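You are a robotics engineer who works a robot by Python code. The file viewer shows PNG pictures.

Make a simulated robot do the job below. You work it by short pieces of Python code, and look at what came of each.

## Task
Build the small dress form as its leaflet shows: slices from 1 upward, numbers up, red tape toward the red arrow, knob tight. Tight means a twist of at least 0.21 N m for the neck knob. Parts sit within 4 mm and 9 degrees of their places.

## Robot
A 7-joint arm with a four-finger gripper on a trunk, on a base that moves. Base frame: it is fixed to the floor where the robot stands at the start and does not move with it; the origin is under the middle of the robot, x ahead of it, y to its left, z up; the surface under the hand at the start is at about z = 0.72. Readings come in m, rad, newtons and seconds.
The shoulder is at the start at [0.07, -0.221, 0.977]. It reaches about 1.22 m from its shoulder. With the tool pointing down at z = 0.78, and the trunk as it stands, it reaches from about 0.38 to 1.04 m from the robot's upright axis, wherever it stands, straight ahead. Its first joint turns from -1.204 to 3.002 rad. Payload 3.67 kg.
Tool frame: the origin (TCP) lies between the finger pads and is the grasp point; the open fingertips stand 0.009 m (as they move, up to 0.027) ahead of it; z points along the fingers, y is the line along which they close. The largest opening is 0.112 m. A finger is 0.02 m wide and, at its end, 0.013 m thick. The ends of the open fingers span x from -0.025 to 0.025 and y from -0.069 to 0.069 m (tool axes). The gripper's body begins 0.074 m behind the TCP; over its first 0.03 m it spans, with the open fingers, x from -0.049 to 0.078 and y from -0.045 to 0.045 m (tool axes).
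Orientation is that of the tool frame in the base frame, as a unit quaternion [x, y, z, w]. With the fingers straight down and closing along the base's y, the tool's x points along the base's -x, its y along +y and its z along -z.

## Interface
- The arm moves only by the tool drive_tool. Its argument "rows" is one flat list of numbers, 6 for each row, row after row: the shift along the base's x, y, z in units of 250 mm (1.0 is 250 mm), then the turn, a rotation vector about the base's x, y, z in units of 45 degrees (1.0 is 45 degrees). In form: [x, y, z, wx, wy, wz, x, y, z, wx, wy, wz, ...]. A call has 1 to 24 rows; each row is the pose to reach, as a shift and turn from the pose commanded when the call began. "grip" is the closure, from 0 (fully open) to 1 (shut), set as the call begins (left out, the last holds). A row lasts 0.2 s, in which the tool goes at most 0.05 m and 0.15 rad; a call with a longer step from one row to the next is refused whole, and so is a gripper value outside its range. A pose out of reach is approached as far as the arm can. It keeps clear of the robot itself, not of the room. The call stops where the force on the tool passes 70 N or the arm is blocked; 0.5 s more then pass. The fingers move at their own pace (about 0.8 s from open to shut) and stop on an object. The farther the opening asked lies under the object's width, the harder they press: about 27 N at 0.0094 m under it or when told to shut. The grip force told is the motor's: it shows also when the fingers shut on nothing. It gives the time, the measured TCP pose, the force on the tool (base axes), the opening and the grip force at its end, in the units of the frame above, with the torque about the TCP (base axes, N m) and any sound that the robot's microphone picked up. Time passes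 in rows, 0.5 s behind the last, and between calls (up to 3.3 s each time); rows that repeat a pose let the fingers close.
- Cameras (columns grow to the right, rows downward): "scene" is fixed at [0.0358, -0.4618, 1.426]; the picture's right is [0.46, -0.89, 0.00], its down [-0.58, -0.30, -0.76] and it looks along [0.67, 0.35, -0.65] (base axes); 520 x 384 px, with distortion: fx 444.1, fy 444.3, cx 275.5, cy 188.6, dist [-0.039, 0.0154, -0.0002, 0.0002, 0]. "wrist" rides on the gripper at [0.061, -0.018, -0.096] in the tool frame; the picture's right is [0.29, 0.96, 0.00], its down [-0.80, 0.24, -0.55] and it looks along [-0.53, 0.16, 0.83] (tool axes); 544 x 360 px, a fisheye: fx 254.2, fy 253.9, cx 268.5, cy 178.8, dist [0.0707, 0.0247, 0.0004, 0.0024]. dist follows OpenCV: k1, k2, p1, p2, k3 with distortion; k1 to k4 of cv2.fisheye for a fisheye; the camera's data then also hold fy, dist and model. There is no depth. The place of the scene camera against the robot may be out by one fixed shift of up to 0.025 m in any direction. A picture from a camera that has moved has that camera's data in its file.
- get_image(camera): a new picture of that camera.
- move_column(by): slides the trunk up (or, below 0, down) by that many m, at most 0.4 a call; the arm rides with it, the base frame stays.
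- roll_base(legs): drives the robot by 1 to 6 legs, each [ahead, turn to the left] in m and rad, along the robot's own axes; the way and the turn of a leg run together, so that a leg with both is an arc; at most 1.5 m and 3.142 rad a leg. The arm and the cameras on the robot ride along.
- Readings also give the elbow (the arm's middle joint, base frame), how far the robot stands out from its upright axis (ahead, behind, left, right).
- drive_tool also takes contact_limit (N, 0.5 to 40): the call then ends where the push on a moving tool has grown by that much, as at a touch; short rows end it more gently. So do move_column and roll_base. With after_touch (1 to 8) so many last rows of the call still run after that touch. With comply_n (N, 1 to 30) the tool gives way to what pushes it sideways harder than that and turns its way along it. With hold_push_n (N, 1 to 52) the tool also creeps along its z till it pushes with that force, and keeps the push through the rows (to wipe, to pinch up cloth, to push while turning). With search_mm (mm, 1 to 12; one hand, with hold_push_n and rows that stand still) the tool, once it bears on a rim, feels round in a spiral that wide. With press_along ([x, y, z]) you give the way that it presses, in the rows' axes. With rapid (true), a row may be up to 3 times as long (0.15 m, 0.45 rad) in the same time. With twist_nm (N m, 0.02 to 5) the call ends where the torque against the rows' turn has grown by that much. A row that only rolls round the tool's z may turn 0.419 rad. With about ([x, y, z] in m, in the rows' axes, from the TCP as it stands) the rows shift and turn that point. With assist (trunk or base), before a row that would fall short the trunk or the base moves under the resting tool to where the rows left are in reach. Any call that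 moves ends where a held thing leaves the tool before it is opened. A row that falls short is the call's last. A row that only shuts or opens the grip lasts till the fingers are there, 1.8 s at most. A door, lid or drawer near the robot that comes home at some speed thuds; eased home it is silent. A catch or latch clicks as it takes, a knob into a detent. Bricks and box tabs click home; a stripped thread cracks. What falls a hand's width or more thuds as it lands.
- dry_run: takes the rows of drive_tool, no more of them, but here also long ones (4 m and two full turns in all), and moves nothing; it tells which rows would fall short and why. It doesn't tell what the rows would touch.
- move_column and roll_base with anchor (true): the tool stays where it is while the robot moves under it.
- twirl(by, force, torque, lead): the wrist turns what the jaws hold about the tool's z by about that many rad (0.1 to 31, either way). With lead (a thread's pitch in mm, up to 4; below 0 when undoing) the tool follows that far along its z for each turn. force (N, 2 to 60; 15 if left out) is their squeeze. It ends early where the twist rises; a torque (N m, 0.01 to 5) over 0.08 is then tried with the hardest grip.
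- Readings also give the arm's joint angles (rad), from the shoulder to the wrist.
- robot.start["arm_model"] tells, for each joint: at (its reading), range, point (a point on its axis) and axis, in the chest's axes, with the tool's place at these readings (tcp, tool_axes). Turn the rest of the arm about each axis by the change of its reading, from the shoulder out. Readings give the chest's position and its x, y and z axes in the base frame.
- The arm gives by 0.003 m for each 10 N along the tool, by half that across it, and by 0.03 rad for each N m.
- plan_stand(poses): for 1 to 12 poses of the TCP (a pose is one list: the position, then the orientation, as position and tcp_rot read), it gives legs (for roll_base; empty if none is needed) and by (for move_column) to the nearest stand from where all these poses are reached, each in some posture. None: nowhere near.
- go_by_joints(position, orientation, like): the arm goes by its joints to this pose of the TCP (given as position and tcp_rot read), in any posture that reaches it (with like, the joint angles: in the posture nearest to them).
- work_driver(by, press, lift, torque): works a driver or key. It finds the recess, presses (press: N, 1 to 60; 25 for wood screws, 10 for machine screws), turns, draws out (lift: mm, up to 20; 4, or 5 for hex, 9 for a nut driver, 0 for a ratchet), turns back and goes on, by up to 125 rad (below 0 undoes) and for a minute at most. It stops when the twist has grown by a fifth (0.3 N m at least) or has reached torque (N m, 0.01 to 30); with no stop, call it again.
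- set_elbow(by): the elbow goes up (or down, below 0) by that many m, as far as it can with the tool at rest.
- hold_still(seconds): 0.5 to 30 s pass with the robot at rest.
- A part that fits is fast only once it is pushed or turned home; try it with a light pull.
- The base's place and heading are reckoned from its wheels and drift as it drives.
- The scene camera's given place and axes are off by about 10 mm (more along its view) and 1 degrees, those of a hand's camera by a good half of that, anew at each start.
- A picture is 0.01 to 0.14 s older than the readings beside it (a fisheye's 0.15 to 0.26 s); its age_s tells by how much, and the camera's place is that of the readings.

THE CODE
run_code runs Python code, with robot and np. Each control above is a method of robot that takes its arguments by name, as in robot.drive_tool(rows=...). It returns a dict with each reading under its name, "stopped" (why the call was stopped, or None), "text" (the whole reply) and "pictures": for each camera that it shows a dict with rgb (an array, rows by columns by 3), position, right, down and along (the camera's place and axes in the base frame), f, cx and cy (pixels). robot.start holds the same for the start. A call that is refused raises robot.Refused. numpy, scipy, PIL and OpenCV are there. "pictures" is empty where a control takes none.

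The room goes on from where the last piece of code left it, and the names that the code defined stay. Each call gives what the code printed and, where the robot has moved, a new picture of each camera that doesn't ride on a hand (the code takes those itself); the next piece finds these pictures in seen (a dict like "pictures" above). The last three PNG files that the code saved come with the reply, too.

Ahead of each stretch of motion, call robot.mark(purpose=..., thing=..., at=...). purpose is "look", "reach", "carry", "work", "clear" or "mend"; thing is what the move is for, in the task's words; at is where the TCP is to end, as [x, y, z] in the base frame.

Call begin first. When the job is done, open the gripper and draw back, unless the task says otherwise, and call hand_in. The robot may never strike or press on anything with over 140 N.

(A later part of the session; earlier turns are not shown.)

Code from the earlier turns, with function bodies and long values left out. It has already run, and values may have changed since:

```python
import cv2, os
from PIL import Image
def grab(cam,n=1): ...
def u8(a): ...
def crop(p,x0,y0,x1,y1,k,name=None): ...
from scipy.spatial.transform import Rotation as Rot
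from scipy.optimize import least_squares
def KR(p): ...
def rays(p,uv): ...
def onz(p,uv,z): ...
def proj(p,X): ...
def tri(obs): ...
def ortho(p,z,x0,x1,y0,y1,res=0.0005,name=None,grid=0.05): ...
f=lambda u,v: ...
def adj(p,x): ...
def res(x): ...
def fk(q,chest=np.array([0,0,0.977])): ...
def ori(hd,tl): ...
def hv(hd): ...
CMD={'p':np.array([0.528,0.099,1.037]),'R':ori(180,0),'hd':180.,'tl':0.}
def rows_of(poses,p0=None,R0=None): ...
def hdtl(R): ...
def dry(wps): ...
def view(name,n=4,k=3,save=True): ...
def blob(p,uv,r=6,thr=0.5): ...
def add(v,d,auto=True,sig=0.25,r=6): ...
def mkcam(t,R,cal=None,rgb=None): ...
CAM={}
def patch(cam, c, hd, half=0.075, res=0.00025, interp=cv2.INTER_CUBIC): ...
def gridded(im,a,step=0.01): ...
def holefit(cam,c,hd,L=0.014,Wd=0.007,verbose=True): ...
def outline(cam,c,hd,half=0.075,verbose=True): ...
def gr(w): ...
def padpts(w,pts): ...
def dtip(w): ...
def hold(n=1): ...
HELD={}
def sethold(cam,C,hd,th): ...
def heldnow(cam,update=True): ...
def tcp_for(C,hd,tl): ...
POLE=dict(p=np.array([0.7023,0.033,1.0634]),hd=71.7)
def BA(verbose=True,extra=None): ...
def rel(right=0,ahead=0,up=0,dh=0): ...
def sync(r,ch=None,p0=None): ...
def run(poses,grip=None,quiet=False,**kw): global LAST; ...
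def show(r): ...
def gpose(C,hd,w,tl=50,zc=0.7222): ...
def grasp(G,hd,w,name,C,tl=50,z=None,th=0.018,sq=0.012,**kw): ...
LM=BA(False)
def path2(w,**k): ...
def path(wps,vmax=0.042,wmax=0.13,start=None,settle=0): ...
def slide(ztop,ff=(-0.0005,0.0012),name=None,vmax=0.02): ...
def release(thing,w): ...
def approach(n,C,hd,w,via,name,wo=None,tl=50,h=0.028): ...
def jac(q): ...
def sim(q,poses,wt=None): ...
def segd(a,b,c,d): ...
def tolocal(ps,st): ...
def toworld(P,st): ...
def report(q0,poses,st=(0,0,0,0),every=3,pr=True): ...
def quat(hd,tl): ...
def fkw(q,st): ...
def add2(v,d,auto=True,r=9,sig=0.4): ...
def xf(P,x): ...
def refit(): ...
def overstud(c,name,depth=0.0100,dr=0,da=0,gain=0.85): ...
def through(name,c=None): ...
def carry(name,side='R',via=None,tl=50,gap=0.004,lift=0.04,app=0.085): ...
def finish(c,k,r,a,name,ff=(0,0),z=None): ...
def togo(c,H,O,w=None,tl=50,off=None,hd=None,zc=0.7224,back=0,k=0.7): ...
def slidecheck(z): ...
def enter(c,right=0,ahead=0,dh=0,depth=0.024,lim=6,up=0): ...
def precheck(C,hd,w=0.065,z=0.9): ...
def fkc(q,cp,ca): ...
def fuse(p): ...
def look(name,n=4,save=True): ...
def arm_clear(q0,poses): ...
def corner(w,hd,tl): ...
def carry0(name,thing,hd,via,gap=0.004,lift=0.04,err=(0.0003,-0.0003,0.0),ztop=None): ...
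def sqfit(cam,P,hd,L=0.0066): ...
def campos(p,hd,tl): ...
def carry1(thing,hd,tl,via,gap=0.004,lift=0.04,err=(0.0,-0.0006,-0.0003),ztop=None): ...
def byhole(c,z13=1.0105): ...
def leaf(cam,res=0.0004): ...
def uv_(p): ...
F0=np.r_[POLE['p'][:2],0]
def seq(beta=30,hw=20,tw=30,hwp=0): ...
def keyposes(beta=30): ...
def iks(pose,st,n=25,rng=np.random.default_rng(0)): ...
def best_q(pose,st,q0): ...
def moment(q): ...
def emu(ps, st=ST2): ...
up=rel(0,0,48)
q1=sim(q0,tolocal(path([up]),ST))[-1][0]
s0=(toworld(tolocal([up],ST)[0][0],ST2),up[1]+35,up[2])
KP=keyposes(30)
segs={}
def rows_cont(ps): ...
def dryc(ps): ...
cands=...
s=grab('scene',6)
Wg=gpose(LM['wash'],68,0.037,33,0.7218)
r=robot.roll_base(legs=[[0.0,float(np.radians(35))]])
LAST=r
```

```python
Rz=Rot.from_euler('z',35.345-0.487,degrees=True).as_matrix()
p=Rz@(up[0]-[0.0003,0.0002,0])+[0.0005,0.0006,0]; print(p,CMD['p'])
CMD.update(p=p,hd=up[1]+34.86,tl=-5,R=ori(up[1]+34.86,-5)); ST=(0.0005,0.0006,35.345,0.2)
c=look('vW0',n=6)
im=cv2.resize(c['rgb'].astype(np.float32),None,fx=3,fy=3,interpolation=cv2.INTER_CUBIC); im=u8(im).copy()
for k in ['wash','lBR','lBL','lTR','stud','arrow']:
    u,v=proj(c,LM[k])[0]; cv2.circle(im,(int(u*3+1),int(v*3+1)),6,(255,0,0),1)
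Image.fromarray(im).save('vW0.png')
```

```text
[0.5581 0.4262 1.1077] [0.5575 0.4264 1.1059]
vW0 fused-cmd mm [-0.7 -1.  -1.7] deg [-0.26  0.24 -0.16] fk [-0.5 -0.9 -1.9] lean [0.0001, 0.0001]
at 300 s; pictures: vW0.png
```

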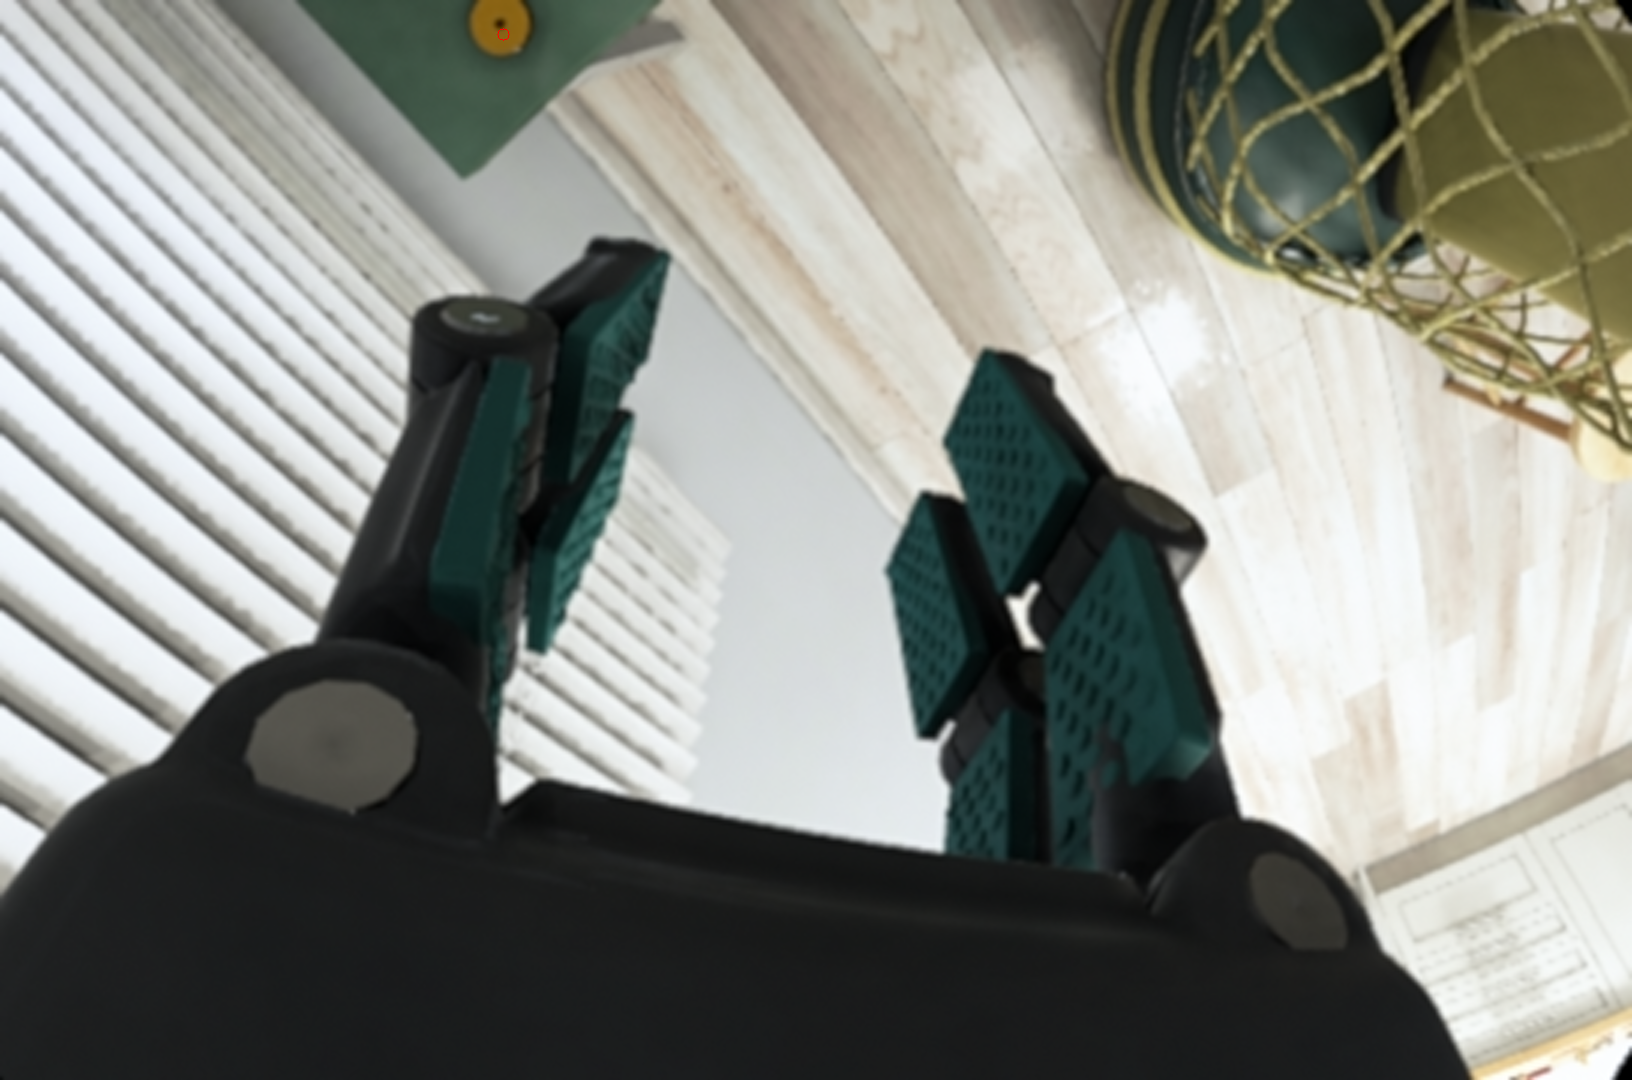

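```python
Wp=onz(c,np.array([f(499.5,23)]),0.729)[0]; print(Wp,Wp-LM['wash'])
print('corner',uv_(onz(c,np.array([f(466,180)]),0.72)[0]),'floor/wall',[uv_(onz(c,np.array([f(*p)]),0.0)[0]) for p in ((640,180),(890,480))])
Wg=gpose(Wp,428,0.037,33,0.7218)
w=[(Wg+[-0.075,-0.03,0.2],360+25,20),(Wg+[-0.003,-0.003,0.06],428,33),(Wg+[0,0,0.028],428,33,0.03)]
P=path(w,settle=1); q,mf,me,mm=report(np.array(LAST['joint angles']),P,ST,every=4); print(len(P),mf,me,mm); dryc(P[:24])
```

```text
[0.7466 0.4721 0.729 ] [ 0.0052 -0.0048 -0.0007]
corner [0.516 0.769] floor/wall [array([0.424, 0.909]), array([-0.275,  0.92 ])]
0 [0.561 0.426 1.106] 291 -4 [ 2.61 -0.04  0.42  1.78 -0.16 -0.82 -0.83] e0.000 elb [0.4  0.06 1.61] wr [0.57 0.41 1.33] fore 0.474 hand 0.419
4 [0.59  0.429 1.079] 320 3 [ 2.52 -0.02  0.46  1.72 -0.38 -0.89 -1.18] e0.000 elb [0.44 0.07 1.58] wr [0.58 0.44 1.3 ] fore 0.464 hand 0.412
8 [0.624 0.436 1.033] 349 10 [ 2.44 -0.02  0.47  1.71 -0.63 -0.82 -1.51] e0.000 elb [0.46 0.09 1.55] wr [0.59 0.44 1.25] fore 0.440 hand 0.410
12 [0.663 0.445 0.975] 377 18 [ 2.37 -0.02  0.43  1.74 -0.91 -0.59 -1.78] e0.000 elb [0.49 0.1  1.53] wr [0.6  0.43 1.19] fore 0.396 hand 0.409
16 [0.704 0.457 0.916] 405 26 [ 2.28 -0.01  0.33  1.76 -1.23 -0.26 -1.99] e0.000 elb [0.52 0.11 1.49] wr [0.64 0.39 1.11] fore 0.334 hand 0.364
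20 [0.747 0.476 0.809] 428 33 [ 2.1  -0.14  0.08  1.62 -1.31  0.23 -2.19] e0.000 elb [0.52 0.19 1.4 ] wr [0.7  0.36 0.99] fore 0.286 hand 0.331
23 [0.749 0.478 0.786] 428 33 [ 2.06 -0.16  0.05  1.59 -1.25  0.25 -2.23] e0.000 elb [0.52 0.2  1.39] wr [0.7  0.37 0.97] fore 0.285 hand 0.333
24 0.2853556837965122 8.708762182735964e-05 0.2457536134517012
every row is in reach
at 300 s; pictures: scene
```

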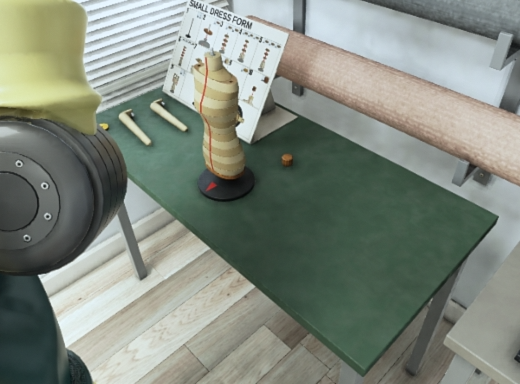

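```python
P=path(w,settle=1,wmax=0.145); print(len(P)); run(P)
c=look('vWa',n=8)
Image.fromarray(np.hstack([gridded(*patch(c,Wp,68,0.03,0.000075)[:2],step=0.005)])).save('plan.png')
Image.fromarray(gridded(*patch(c,np.array([0.83,0.43,0.731]),72,0.08,0.00016)[:2])).save('plan2.png')
```

```text
22
t 304.6 stop None p [0.7496 0.4767 0.7839] err [ 0.6 -1.5 -1.8] hd 67.82 tl 33.05 roll -0.03 F [-0.4, -0.5, 0.4] T [0.02, -0.01, 0.0] w 0.0541 gf 0.0
   q [2.059, -0.18, 0.03, 1.593, -1.248, 0.278, -2.21] elb [0.5139, 0.2061, 1.3837] ch 1.1768 {"joints allow a turn about the tool's z of": [6.283, -0.873]}
vWa fused-cmd mm [ 0.4 -1.7 -1.9] deg [ 0.13  0.06 -0.11] fk [ 1.5 -1.2 -1.7] lean [0.0003, 0.0]
at 305 s; pictures: scene, vWa.png, plan.png, plan2.png
```

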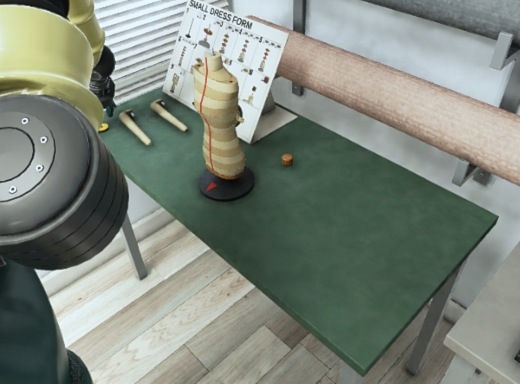

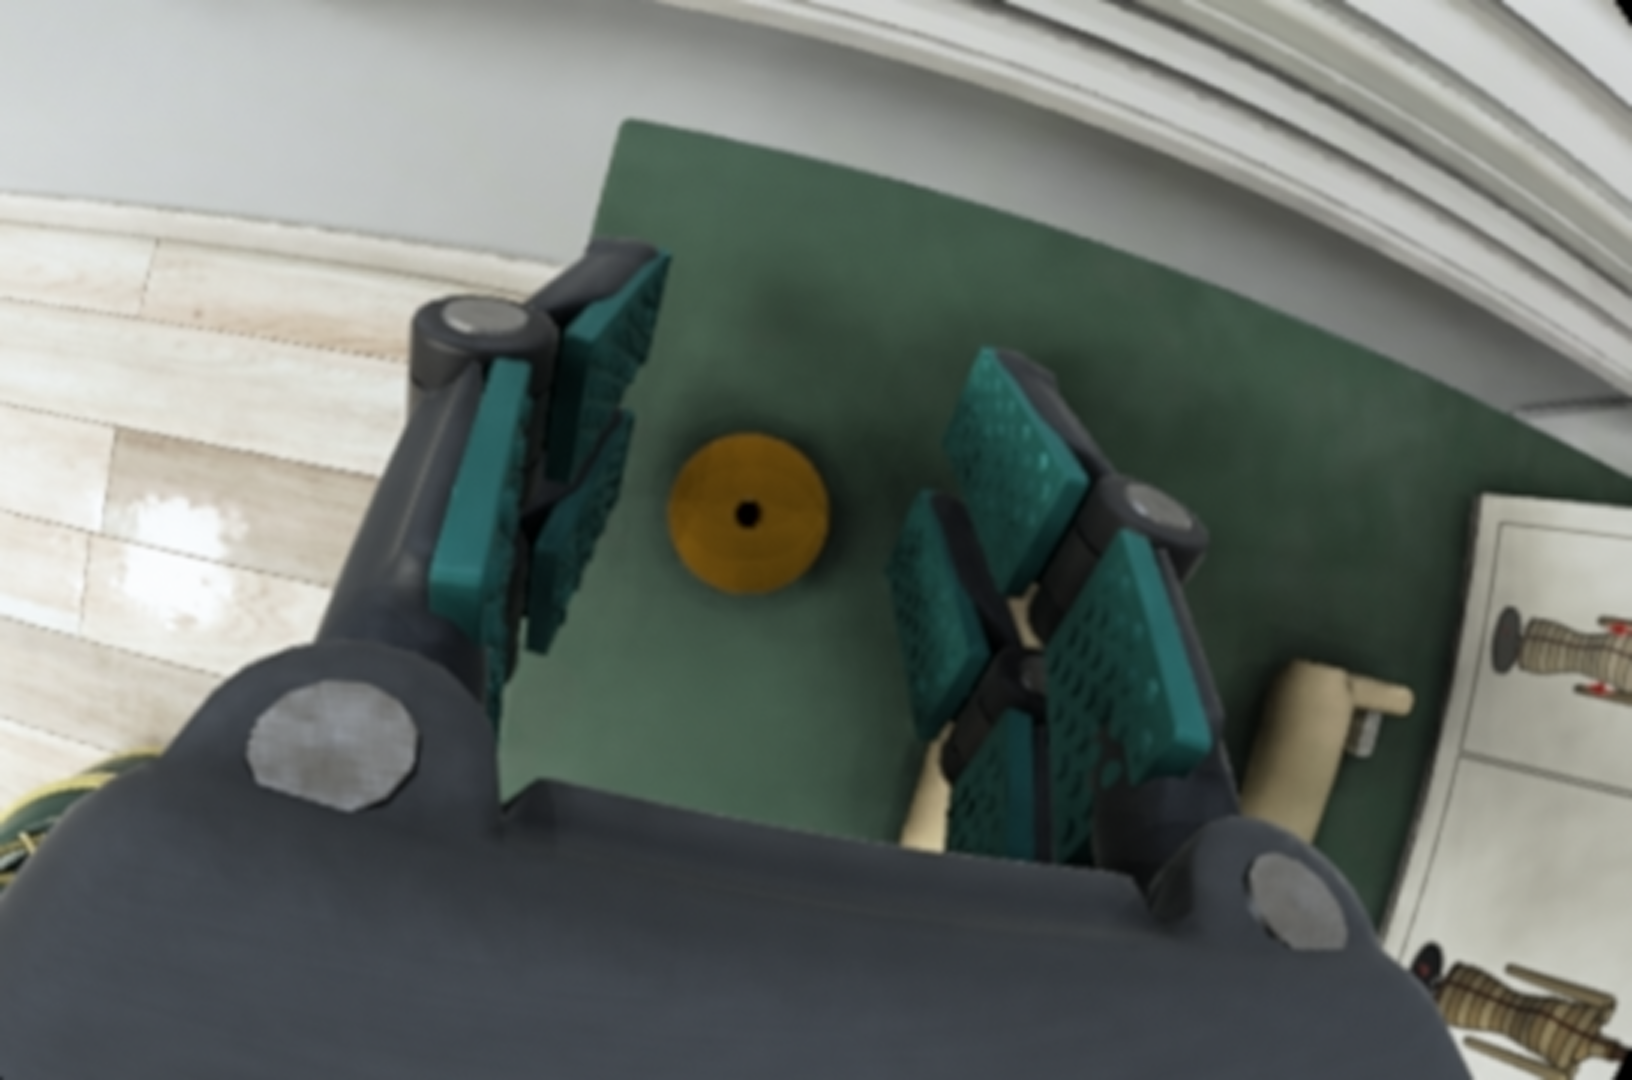

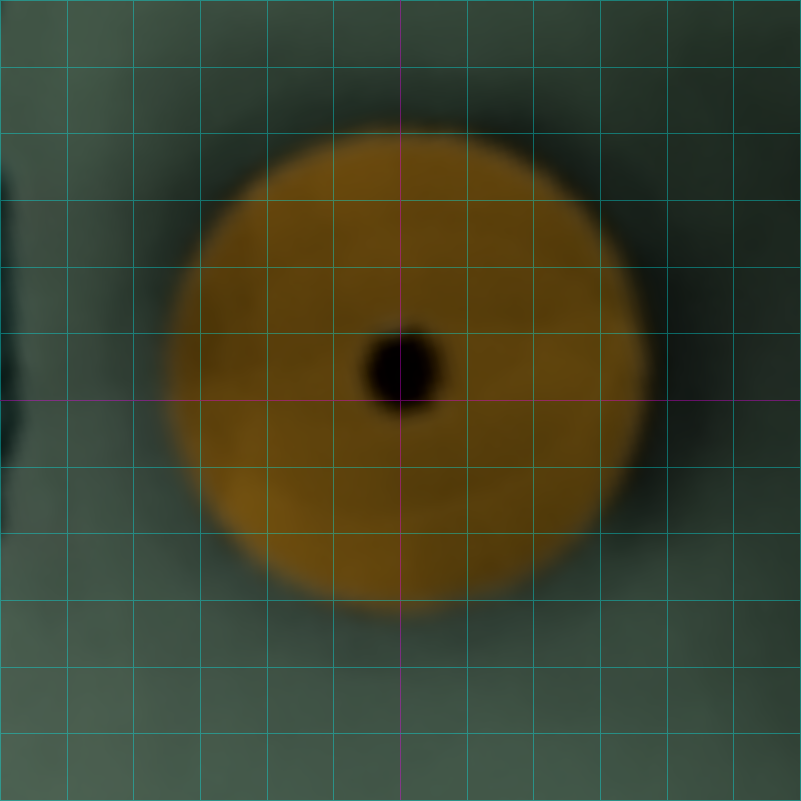

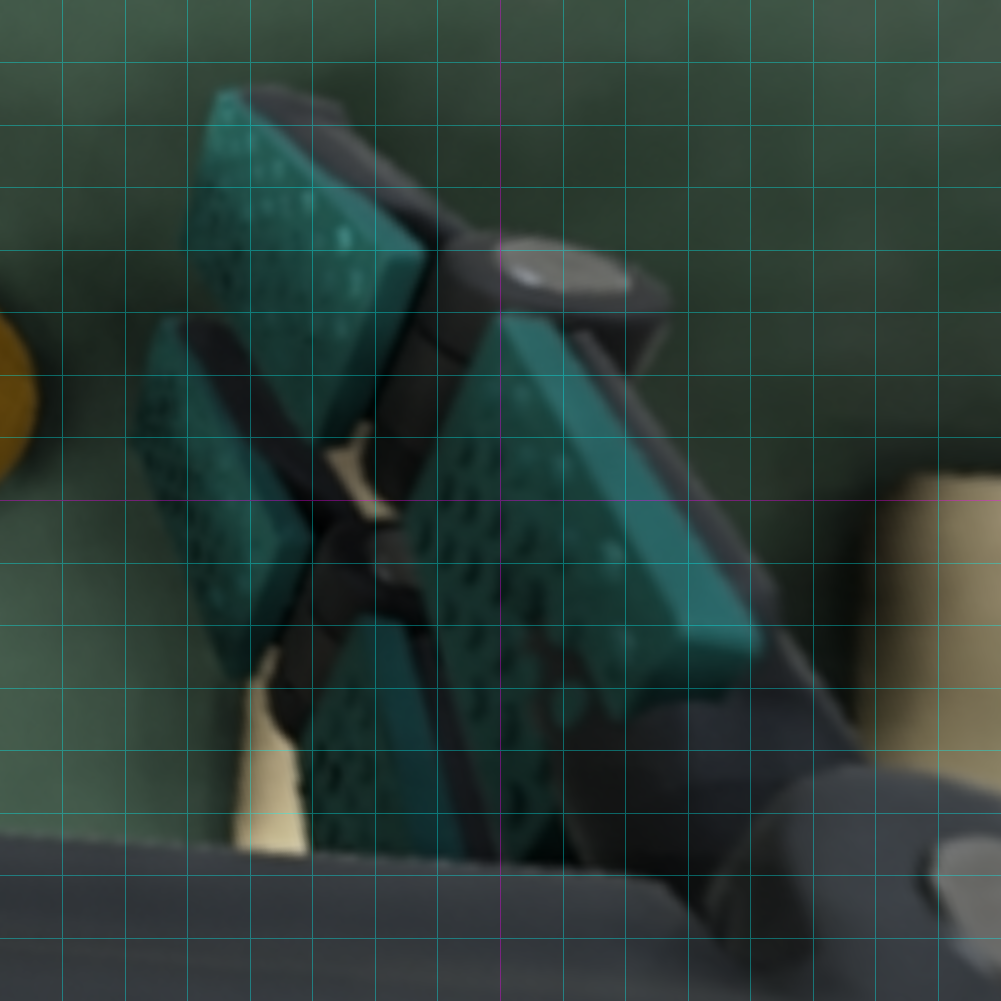

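```python
def circfit(cam,P,r,chan=lambda im:im[...,0]-im[...,2],span=0.0025,angs=np.arange(0,360,5),sign=1):
    P=np.array(P,float)
    for it in range(3):
        pts=[]
        for a in angs:
            s=np.linspace(-span,span,51); X=P+(r+s)[:,None]*hv(a); uv=proj(cam,X).astype(np.float32)
            g=chan(cv2.remap(cam['rgb'].astype(np.float32),uv[None,:,0],uv[None,:,1],cv2.INTER_CUBIC))[0]
            d=np.maximum(-sign*np.gradient(g),0); d=np.maximum(d-0.4*d.max(),0)
            if d.sum()>0: pts.append(P+(r+(d*s).sum()/d.sum())*hv(a))
        pts=np.array(pts); o=least_squares(lambda x:(np.hypot(pts[:,0]-x[0],pts[:,1]-x[1])-x[2])*1e3,[P[0],P[1],r],loss='soft_l1',f_scale=0.2,x_scale=1e-3)
        P[:2]=o.x[:2]; r=o.x[2]
    print('circle',np.round(P,4),'dia %.2f rms %.2f'%(2e3*r,np.sqrt(np.mean(o.fun**2)))); return P,r
Wc,rw=circfit(c,Wp+0.002*hv(68),0.018); Wh,rh=circfit(c,Wc,0.0032,chan=lambda im:im[...,0],span=0.0018,sign=-1)
e=c['t']-CMD['p']; G=gpose(Wc-0.0015*hv(68),428,0.036,33,0.7216)-e*[0.7,0.7,0.5]; print(G,CMD['p'])
r=run(path([(G,428,33)],vmax=0.012)); 
if not r['stopped'] and np.linalg.norm(r['force'])<3:
    run(hold(1),grip=gr(0.036-0.011))
    c=look('vWb',n=8); Wc2,rw=circfit(c,Wc,0.018); Wh2,rh=circfit(c,Wc2,0.0032,chan=lambda im:im[...,0],span=0.0018,sign=-1)
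```

```text
circle [0.7478 0.4741 0.729 ] dia 35.76 rms 0.07
circle [0.7476 0.474  0.729 ] dia 5.60 rms 0.11
[0.7494 0.4799 0.7585] [0.749  0.4782 0.7857]
t 306.0 stop None p [0.7506 0.4798 0.7578] err [ 1.2 -0.1 -0.7] hd 67.82 tl 33.05 roll -0.03 F [0.5, 0.0, 0.0] T [0.03, 0.01, -0.05] w 0.0541 gf 0.0
   q [2.011, -0.199, 0.005, 1.56, -1.197, 0.297, -2.244] elb [0.5136, 0.2182, 1.3609] ch 1.177 {"joints allow a turn about the tool's z of": [6.283, -0.873]}
t 306.7 stop None p [0.7492 0.4789 0.7573] err [-0.2 -1.  -1.2] hd 67.82 tl 33.05 roll -0.03 F [-0.1, -0.2, -0.1] T [0.03, 0.0, 0.01] w 0.0352 gf 25.8
   q [2.012, -0.201, 0.003, 1.564, -1.192, 0.3, -2.248] elb [0.5137, 0.2199, 1.362] ch 1.177 {'mean force': [0.13, 0.12, -0.18], "joints allow a turn about the tool's z of": [6.283, -0.873]}
vWb fused-cmd mm [ 0.9 -1.7 -1.4] deg [ 0.13  0.01 -0.18] fk [ 1.  -0.1 -1.9] lean [0.0003, 0.0]
circle [0.748  0.4736 0.729 ] dia 35.71 rms 0.17
circle [0.748  0.4735 0.729 ] dia 6.09 rms 0.05
at 307 s; pictures: scene, vWb.png
```

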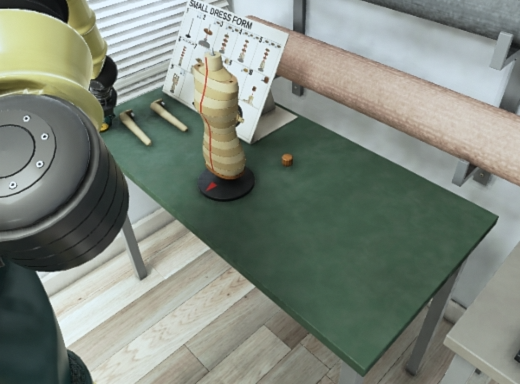

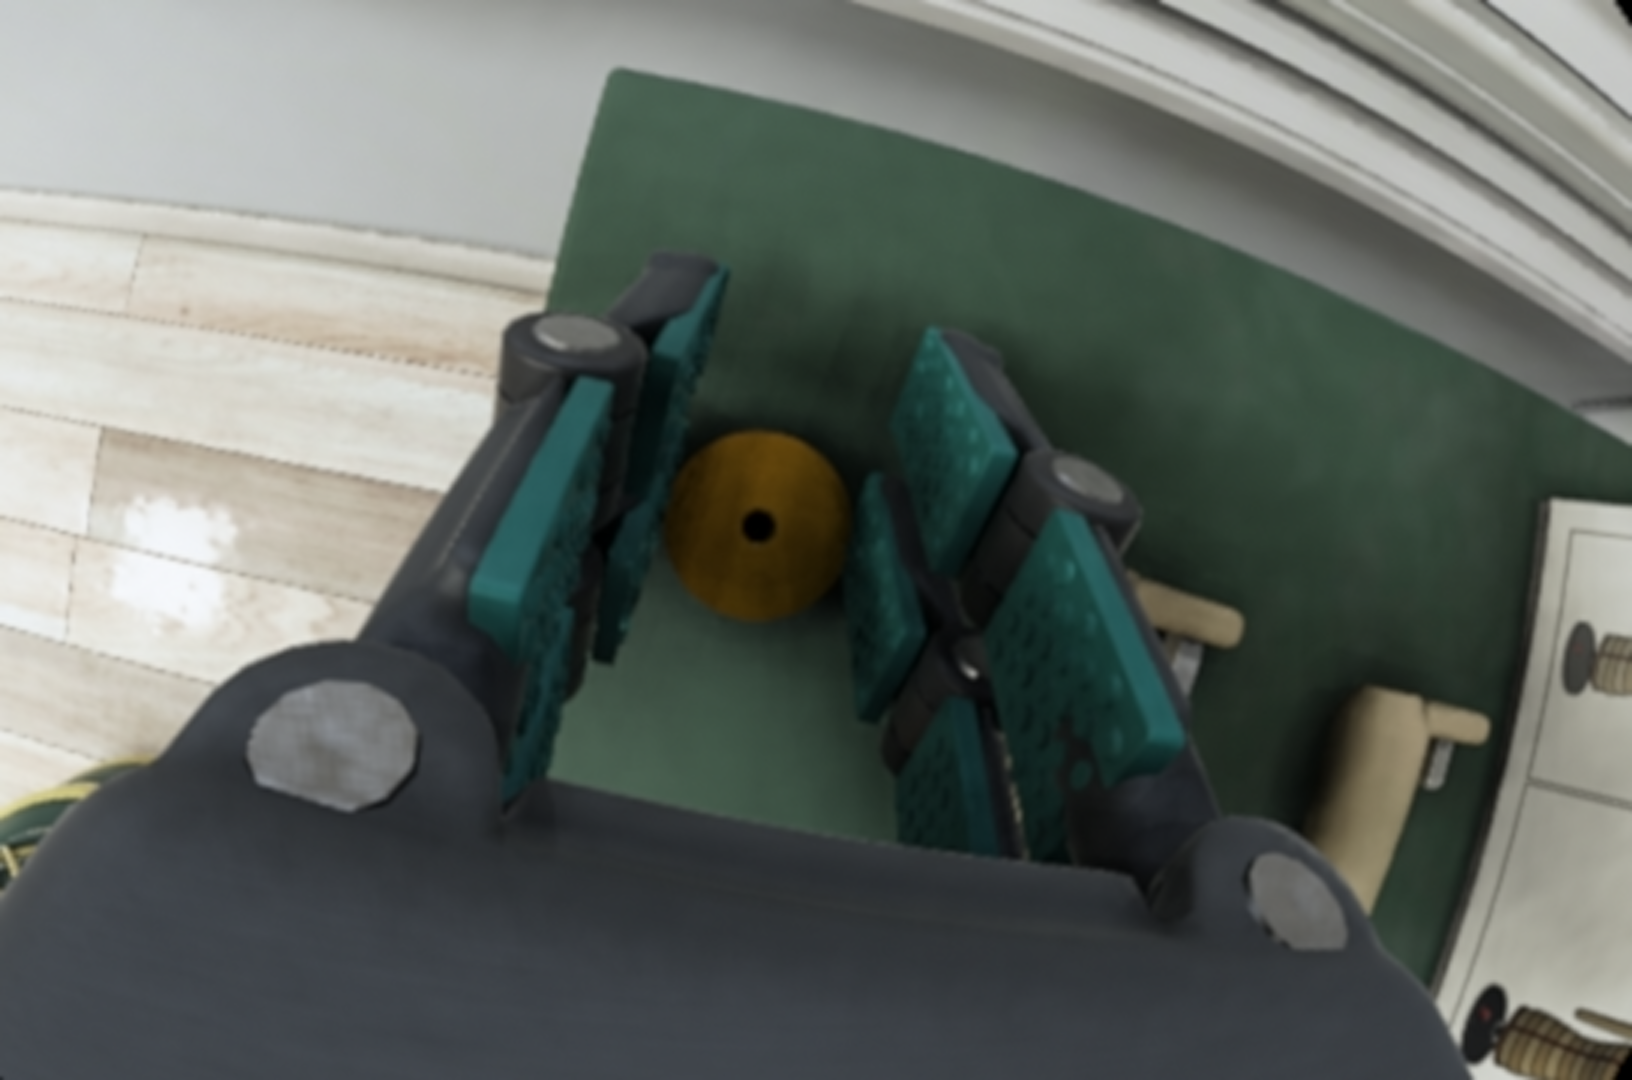

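```python
Wt,_=circfit(c,np.r_[Wc2[:2],0.728],0.018); Wt2,_=circfit(c,Wt,0.0032,chan=lambda im:im[...,0],span=0.0018,sign=-1)
sethold(c,(Wt+Wt2)/2,68,0.008)
POLE_old=dict(p=POLE['p'].copy(),hd=POLE['hd'])
POLE['p']=Rot.from_euler('z',-0.42,degrees=True).apply(POLE_old['p']); POLE['hd']=POLE_old['hd']-0.42; print(POLE)
F0=np.r_[POLE['p'][:2],0]
def planW(hd,gap=0.007):
    T=tcp_for(POLE['p']+[0,0,HELD['th']+gap],hd,33)
    w=[(CMD['p']+[0,0,0.04],CMD['hd'],33,0.03),(F0+[0.03,0.35,0.98],(428+hd)/2,33),(F0+[0.012,0.18,1.115],hd,33),(T+[0.001,0.015,0.010],hd,33,0.032),(T,hd,33,0.012)]
    return T,path(w,settle=1)
for hd in (428,415,400):
    T,P=planW(hd); print(hd,T,len(P)); q,mf,me,mm=report(np.array(LAST['joint angles']),P,ST,every=3,pr=(hd==428)); print(np.round(q,2),mf,me,mm,moment(q)); dryc(P[:24])
```

```text
circle [0.7481 0.4735 0.728 ] dia 35.96 rms 0.17
circle [0.7481 0.4735 0.728 ] dia 6.14 rms 0.05
held {'H': array([-0.0202, -0.0002,  0.0216]), 'ax': array([ 0.8376, -0.0032,  0.5463]), 'n': array([ 0.5463, -0.001 , -0.8376]), 'th': 0.008, 'dz': np.float64(-0.016312351458465102)}
{'p': array([0.7023, 0.0283, 1.0638]), 'hd': np.float64(71.65469989031993)}
428 [0.7045 0.033  1.1079] 21
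0 [0.749 0.48  0.773] 428 33 [ 2.04 -0.19  0.02  1.58 -1.23  0.28 -2.22] e0.000 elb [0.51 0.21 1.37] wr [0.7  0.37 0.96] fore 0.294 hand 0.340
3 [0.744 0.452 0.884] 428 33 [ 2.24 -0.1   0.08  1.71 -1.52  0.23 -2.  ] e0.000 elb [0.5  0.16 1.47] wr [0.7  0.34 1.07] fore 0.290 hand 0.312
6 [0.732 0.376 0.983] 428 33 [ 2.46 -0.08  0.02  1.9  -1.68  0.31 -1.87] e0.000 elb [0.45 0.1  1.56] wr [0.69 0.26 1.17] fore 0.258 hand 0.258
9 [0.722 0.291 1.075] 428 33 [ 2.66 -0.08 -0.11  2.03 -1.85  0.46 -1.74] e0.000 elb [0.38 0.05 1.62] wr [0.68 0.18 1.26] fore 0.250 hand 0.231
12 [0.713 0.184 1.116] 428 33 [ 2.8  -0.02 -0.25  2.15 -1.96  0.53 -1.79] e0.000 elb [ 0.35 -0.02  1.66] wr [0.67 0.07 1.3 ] fore 0.244 hand 0.160
15 [0.708 0.088 1.118] 428 33 [ 2.87  0.07 -0.39  2.23 -2.03  0.56 -1.9 ] e0.000 elb [ 0.35 -0.08  1.67] wr [ 0.66 -0.02  1.3 ] fore 0.248 hand 0.081
18 [0.705 0.035 1.109] 428 33 [ 2.9   0.12 -0.47  2.26 -2.07  0.57 -1.98] e0.000 elb [ 0.36 -0.11  1.67] wr [ 0.66 -0.08  1.3 ] fore 0.258 hand 0.046
20 [0.705 0.033 1.108] 428 33 [ 2.9   0.13 -0.47  2.27 -2.06  0.57 -1.98] e0.000 elb [ 0.36 -0.12  1.67] wr [ 0.66 -0.08  1.29] fore 0.257 hand 0.044
[ 2.9   0.13 -0.47  2.27 -2.06  0.57 -1.98] 0.24168533679157606 8.457609474165433e-05 0.06689401174819887 -2.792623696399761
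every row is in reach
415 [0.7055 0.0324 1.1079] 21
[ 2.93  0.12 -0.44  2.31 -1.95  0.42 -1.87] 0.24713130346522375 9.683547015218847e-05 0.03887093306827483 -2.7208068101374496
every row is in reach
400 [0.7065 0.0314 1.1079] 22
[ 2.97  0.34 -0.27  2.35 -0.63 -0.07 -3.  ] 0.22999610770966028 0.07979946440936757 0.0 -3.035626127381882
would fall short: row 17, 18, 19, 20, 21, 22 (row 17: joint 1 at its end (1 is at the shoulder); short by 0.017 m and 0.0 rad; another posture of the arm reaches the last pose; with assist the robot looks for a place from which the rows are in reach)
at 307 s; pictures: scene
```

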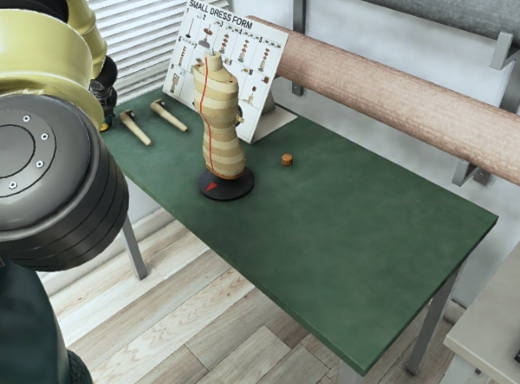

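```python
T,P=planW(428)
robot.mark(purpose='carry',thing='washer',at=[float(T[0]),float(T[1]),float(T[2]-0.020)])
run(P); c=through('vWc')
Image.fromarray(u8(cv2.resize(c['rgb'].astype(np.float32),None,fx=3,fy=3,interpolation=cv2.INTER_CUBIC))).save('w.png')
def twoholes(c,z13=1.0105,F=None):
    F=np.r_[(POLE['p'] if F is None else F)[:2],z13]; X=[sqfit(c,F+s*0.0513*hv(POLE['hd']),POLE['hd']) for s in (1,-1)]
    d=X[0][0]-X[1][0]; Cc=(X[0][0]+X[1][0])/2
    print('holes',[np.round(x[0],4) for x in X],'sizes',[np.round(x[2:],2) for x in X],'centre',np.round(Cc,4),'dist %.2f hd %.2f'%(np.linalg.norm(d)*1e3,np.degrees(np.arctan2(d[1],d[0])))); return Cc,X
Cc,X=twoholes(c); C=c['t']+c['Rtool']@HELD['H']; d=(Cc-C)*1e3; print('form rel washer: right %.2f ahead %.2f'%(d@hv(CMD['hd']-90),d@hv(CMD['hd'])))
```

```text
t 311.8 stop None p [0.7037 0.0341 1.1075] err [-0.8  1.1 -0.4] hd 67.72 tl 33.31 roll -0.03 F [-0.6, -0.6, -0.6] T [-0.01, -0.01, -0.03] w 0.0352 gf 25.1
   q [2.908, 0.134, -0.466, 2.269, -2.066, 0.557, -1.977] elb [0.3587, -0.1216, 1.665] ch 1.1773 {"joints allow a turn about the tool's z of": [3.84, -1.222]}
vWc fused-cmd mm [-0.8  0.1 -0.2] deg [ 0.24 -0.15 -0.29] fk [ 0.  -0.3 -2.6] lean [0.0001, -0.0001]
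hole top [0.7016 0.0285 1.0786] stud rel: right 0.76 ahead 0.02 up -14.78
holes [array([0.7175, 0.0763, 1.0105]), array([ 0.6854, -0.0212,  1.0105])] sizes [array([6.28, 6.31]), array([6.25, 6.31])] centre [0.7014 0.0275 1.0105] dist 102.62 hd 71.81
form rel washer: right 0.21 ahead -0.98
at 312 s; pictures: scene, thr.png, w.png
```

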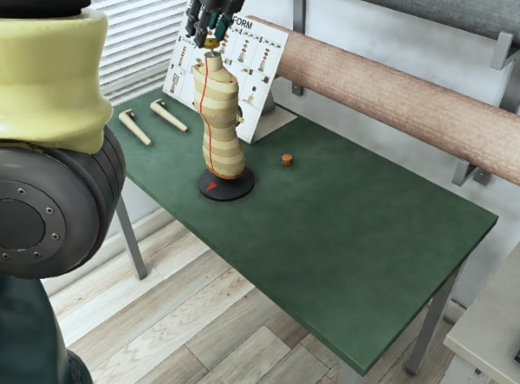

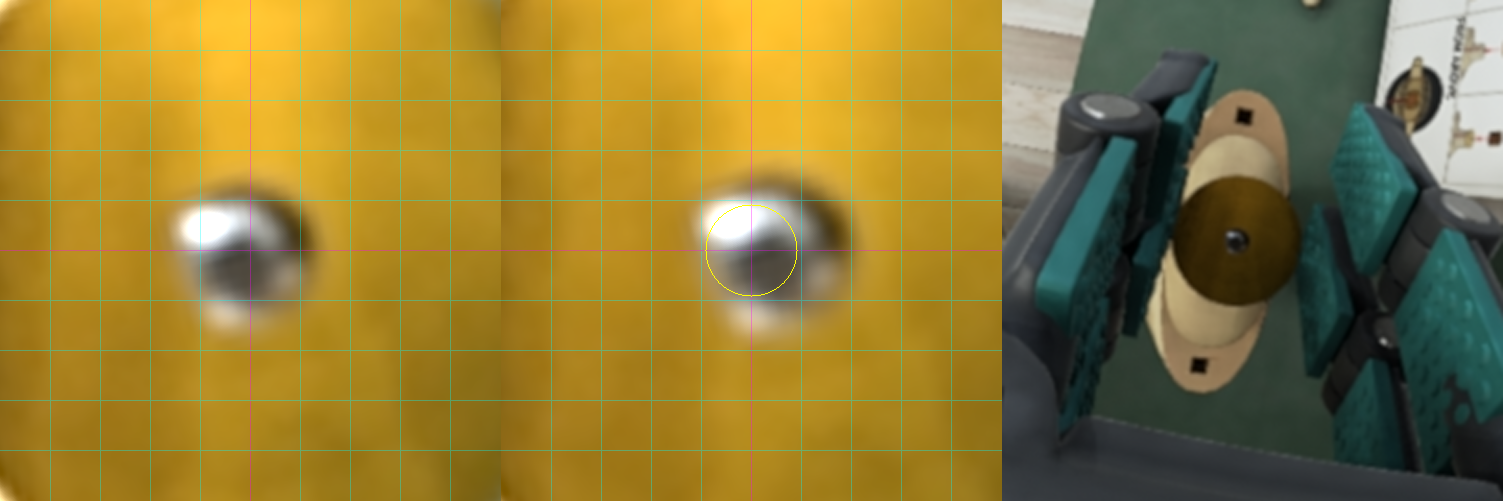

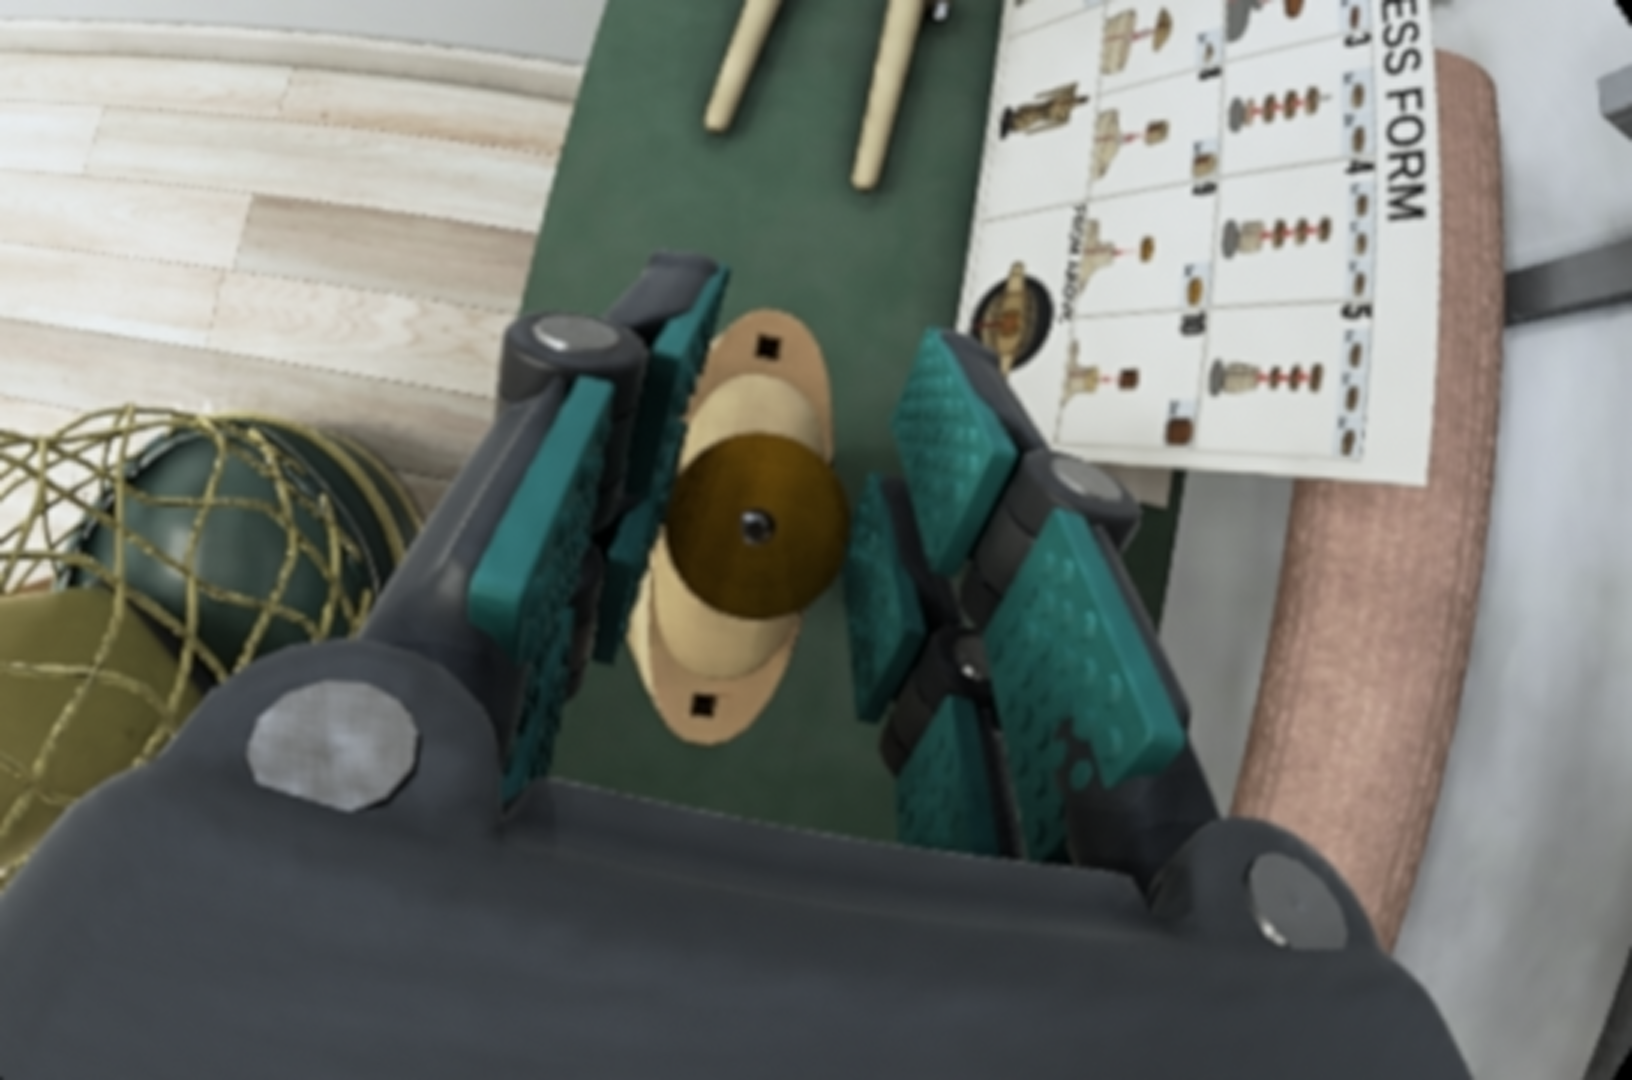

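```python
POLE['p'][:2]=[0.7016,0.0276]; POLE['hd']=71.8; F0=np.r_[POLE['p'][:2],0]
p1=rel(0.3,-0.65,-2.0); P=[p1]+path([rel(0.3,-0.65,-19.0)],vmax=0.004,start=p1,settle=1)
r=run(P,contact_limit=3); c=through('vWd')
Cc,X=twoholes(c); C=c['t']+c['Rtool']@HELD['H']; d=(Cc-C)*1e3; print('form rel washer: right %.2f ahead %.2f'%(d@hv(CMD['hd']-90),d@hv(CMD['hd'])))
s=grab('scene',6); crop(s,180,10,260,90,11,'sc.png')
```

```text
t 313.9 stop stopped in row 8: the force on the tool changed by as much as was asked; the commanded pose now lies on the row's line, as far along as the tool got p [0.7044 0.0319 1.0894] err [-0.1 -0.4  0. ] hd 67.87 tl 33.32 roll 0.01 F [-0.4, -0.5, 1.6] T [0.03, 0.0, 0.03] w 0.0352 gf 25.2
   q [2.89, 0.175, -0.452, 2.278, -2.04, 0.515, -2.025] elb [0.3762, -0.1345, 1.6599] ch 1.1773 {"joints allow a turn about the tool's z of": [4.887, -1.222]}
vWd fused-cmd mm [-0.1 -0.6  0.2] deg [ 0.26 -0.16 -0.23] fk [ 1.  -0.5 -1.1] lean [0.0003, -0.0002]
hole top [0.7023 0.0271 1.0605] stud rel: right -0.90 ahead 0.22 up 3.34
holes [array([0.7179, 0.0758, 1.0105]), array([ 0.6859, -0.0217,  1.0105])] sizes [array([6.31, 6.32]), array([6.25, 6.06])] centre [0.7019 0.027  1.0105] dist 102.55 hd 71.77
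form rel washer: right -0.41 ahead -0.18
at 314 s; pictures: scene, thr.png, sc.png
```

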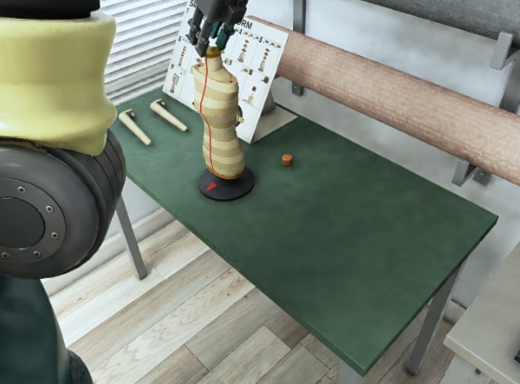

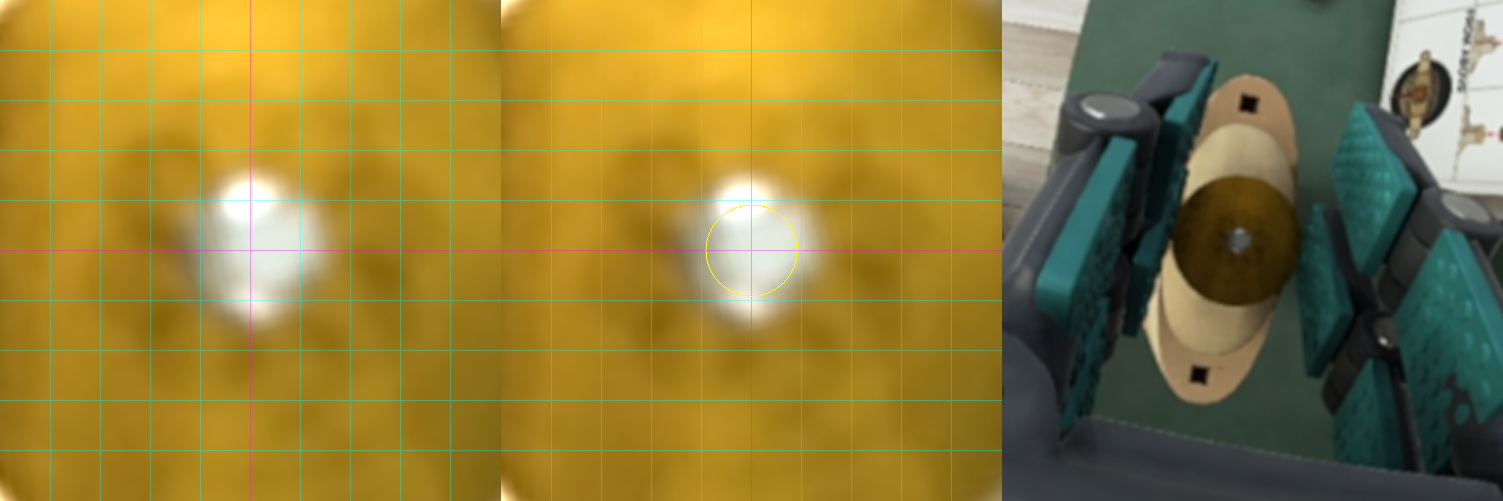

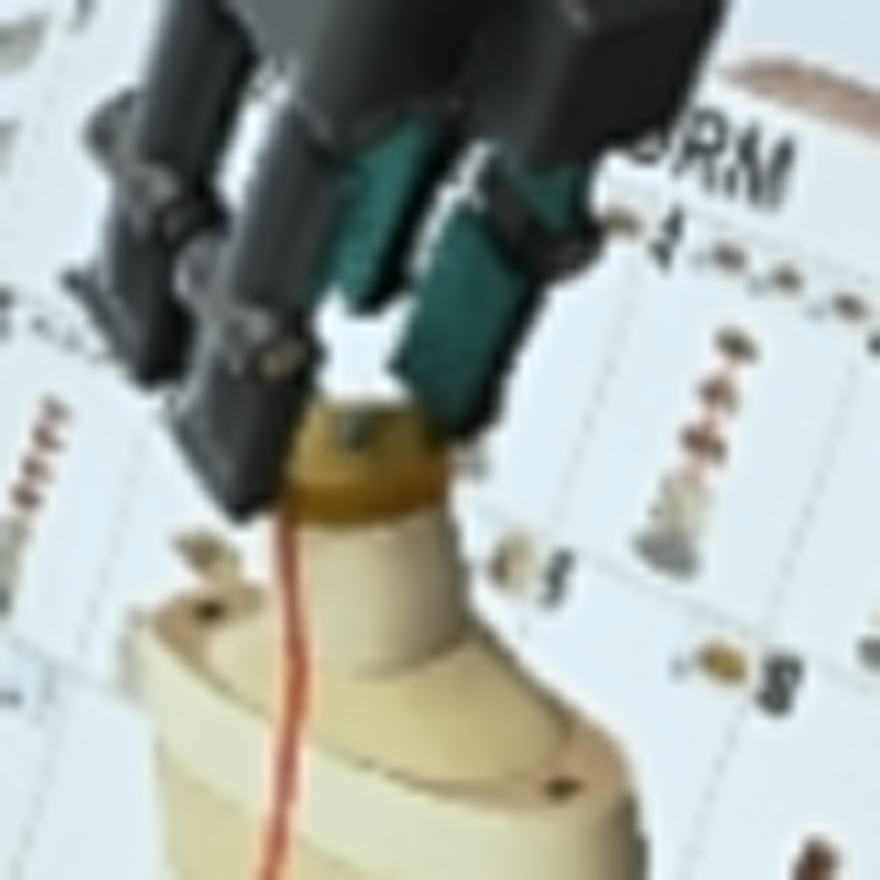

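```python
ka,kb=CAM['vNa'],CAM['vNb']
X,res=tri([(ka,np.array(f(1259,222))),(kb,np.array(f(1356,292))),(CAM['vSc'],np.array(f(553,22)))]); print(X,res)
ims=[]
for cc in (ka,kb):
    for z in (X[2],0.72):
        ims.append(gridded(*patch(cc,np.r_[X[:2],z],90,0.025,0.0001)[:2],step=0.005))
Image.fromarray(np.vstack([np.hstack(ims[:2]),np.hstack(ims[2:])])).save('plan.png')
```

```text
[ 0.8368 -0.0673  0.7419] [array([0.66, 0.58]), array([-1.43, -0.12]), array([-0.22, -0.14])]
at 314 s; pictures: plan.png
```

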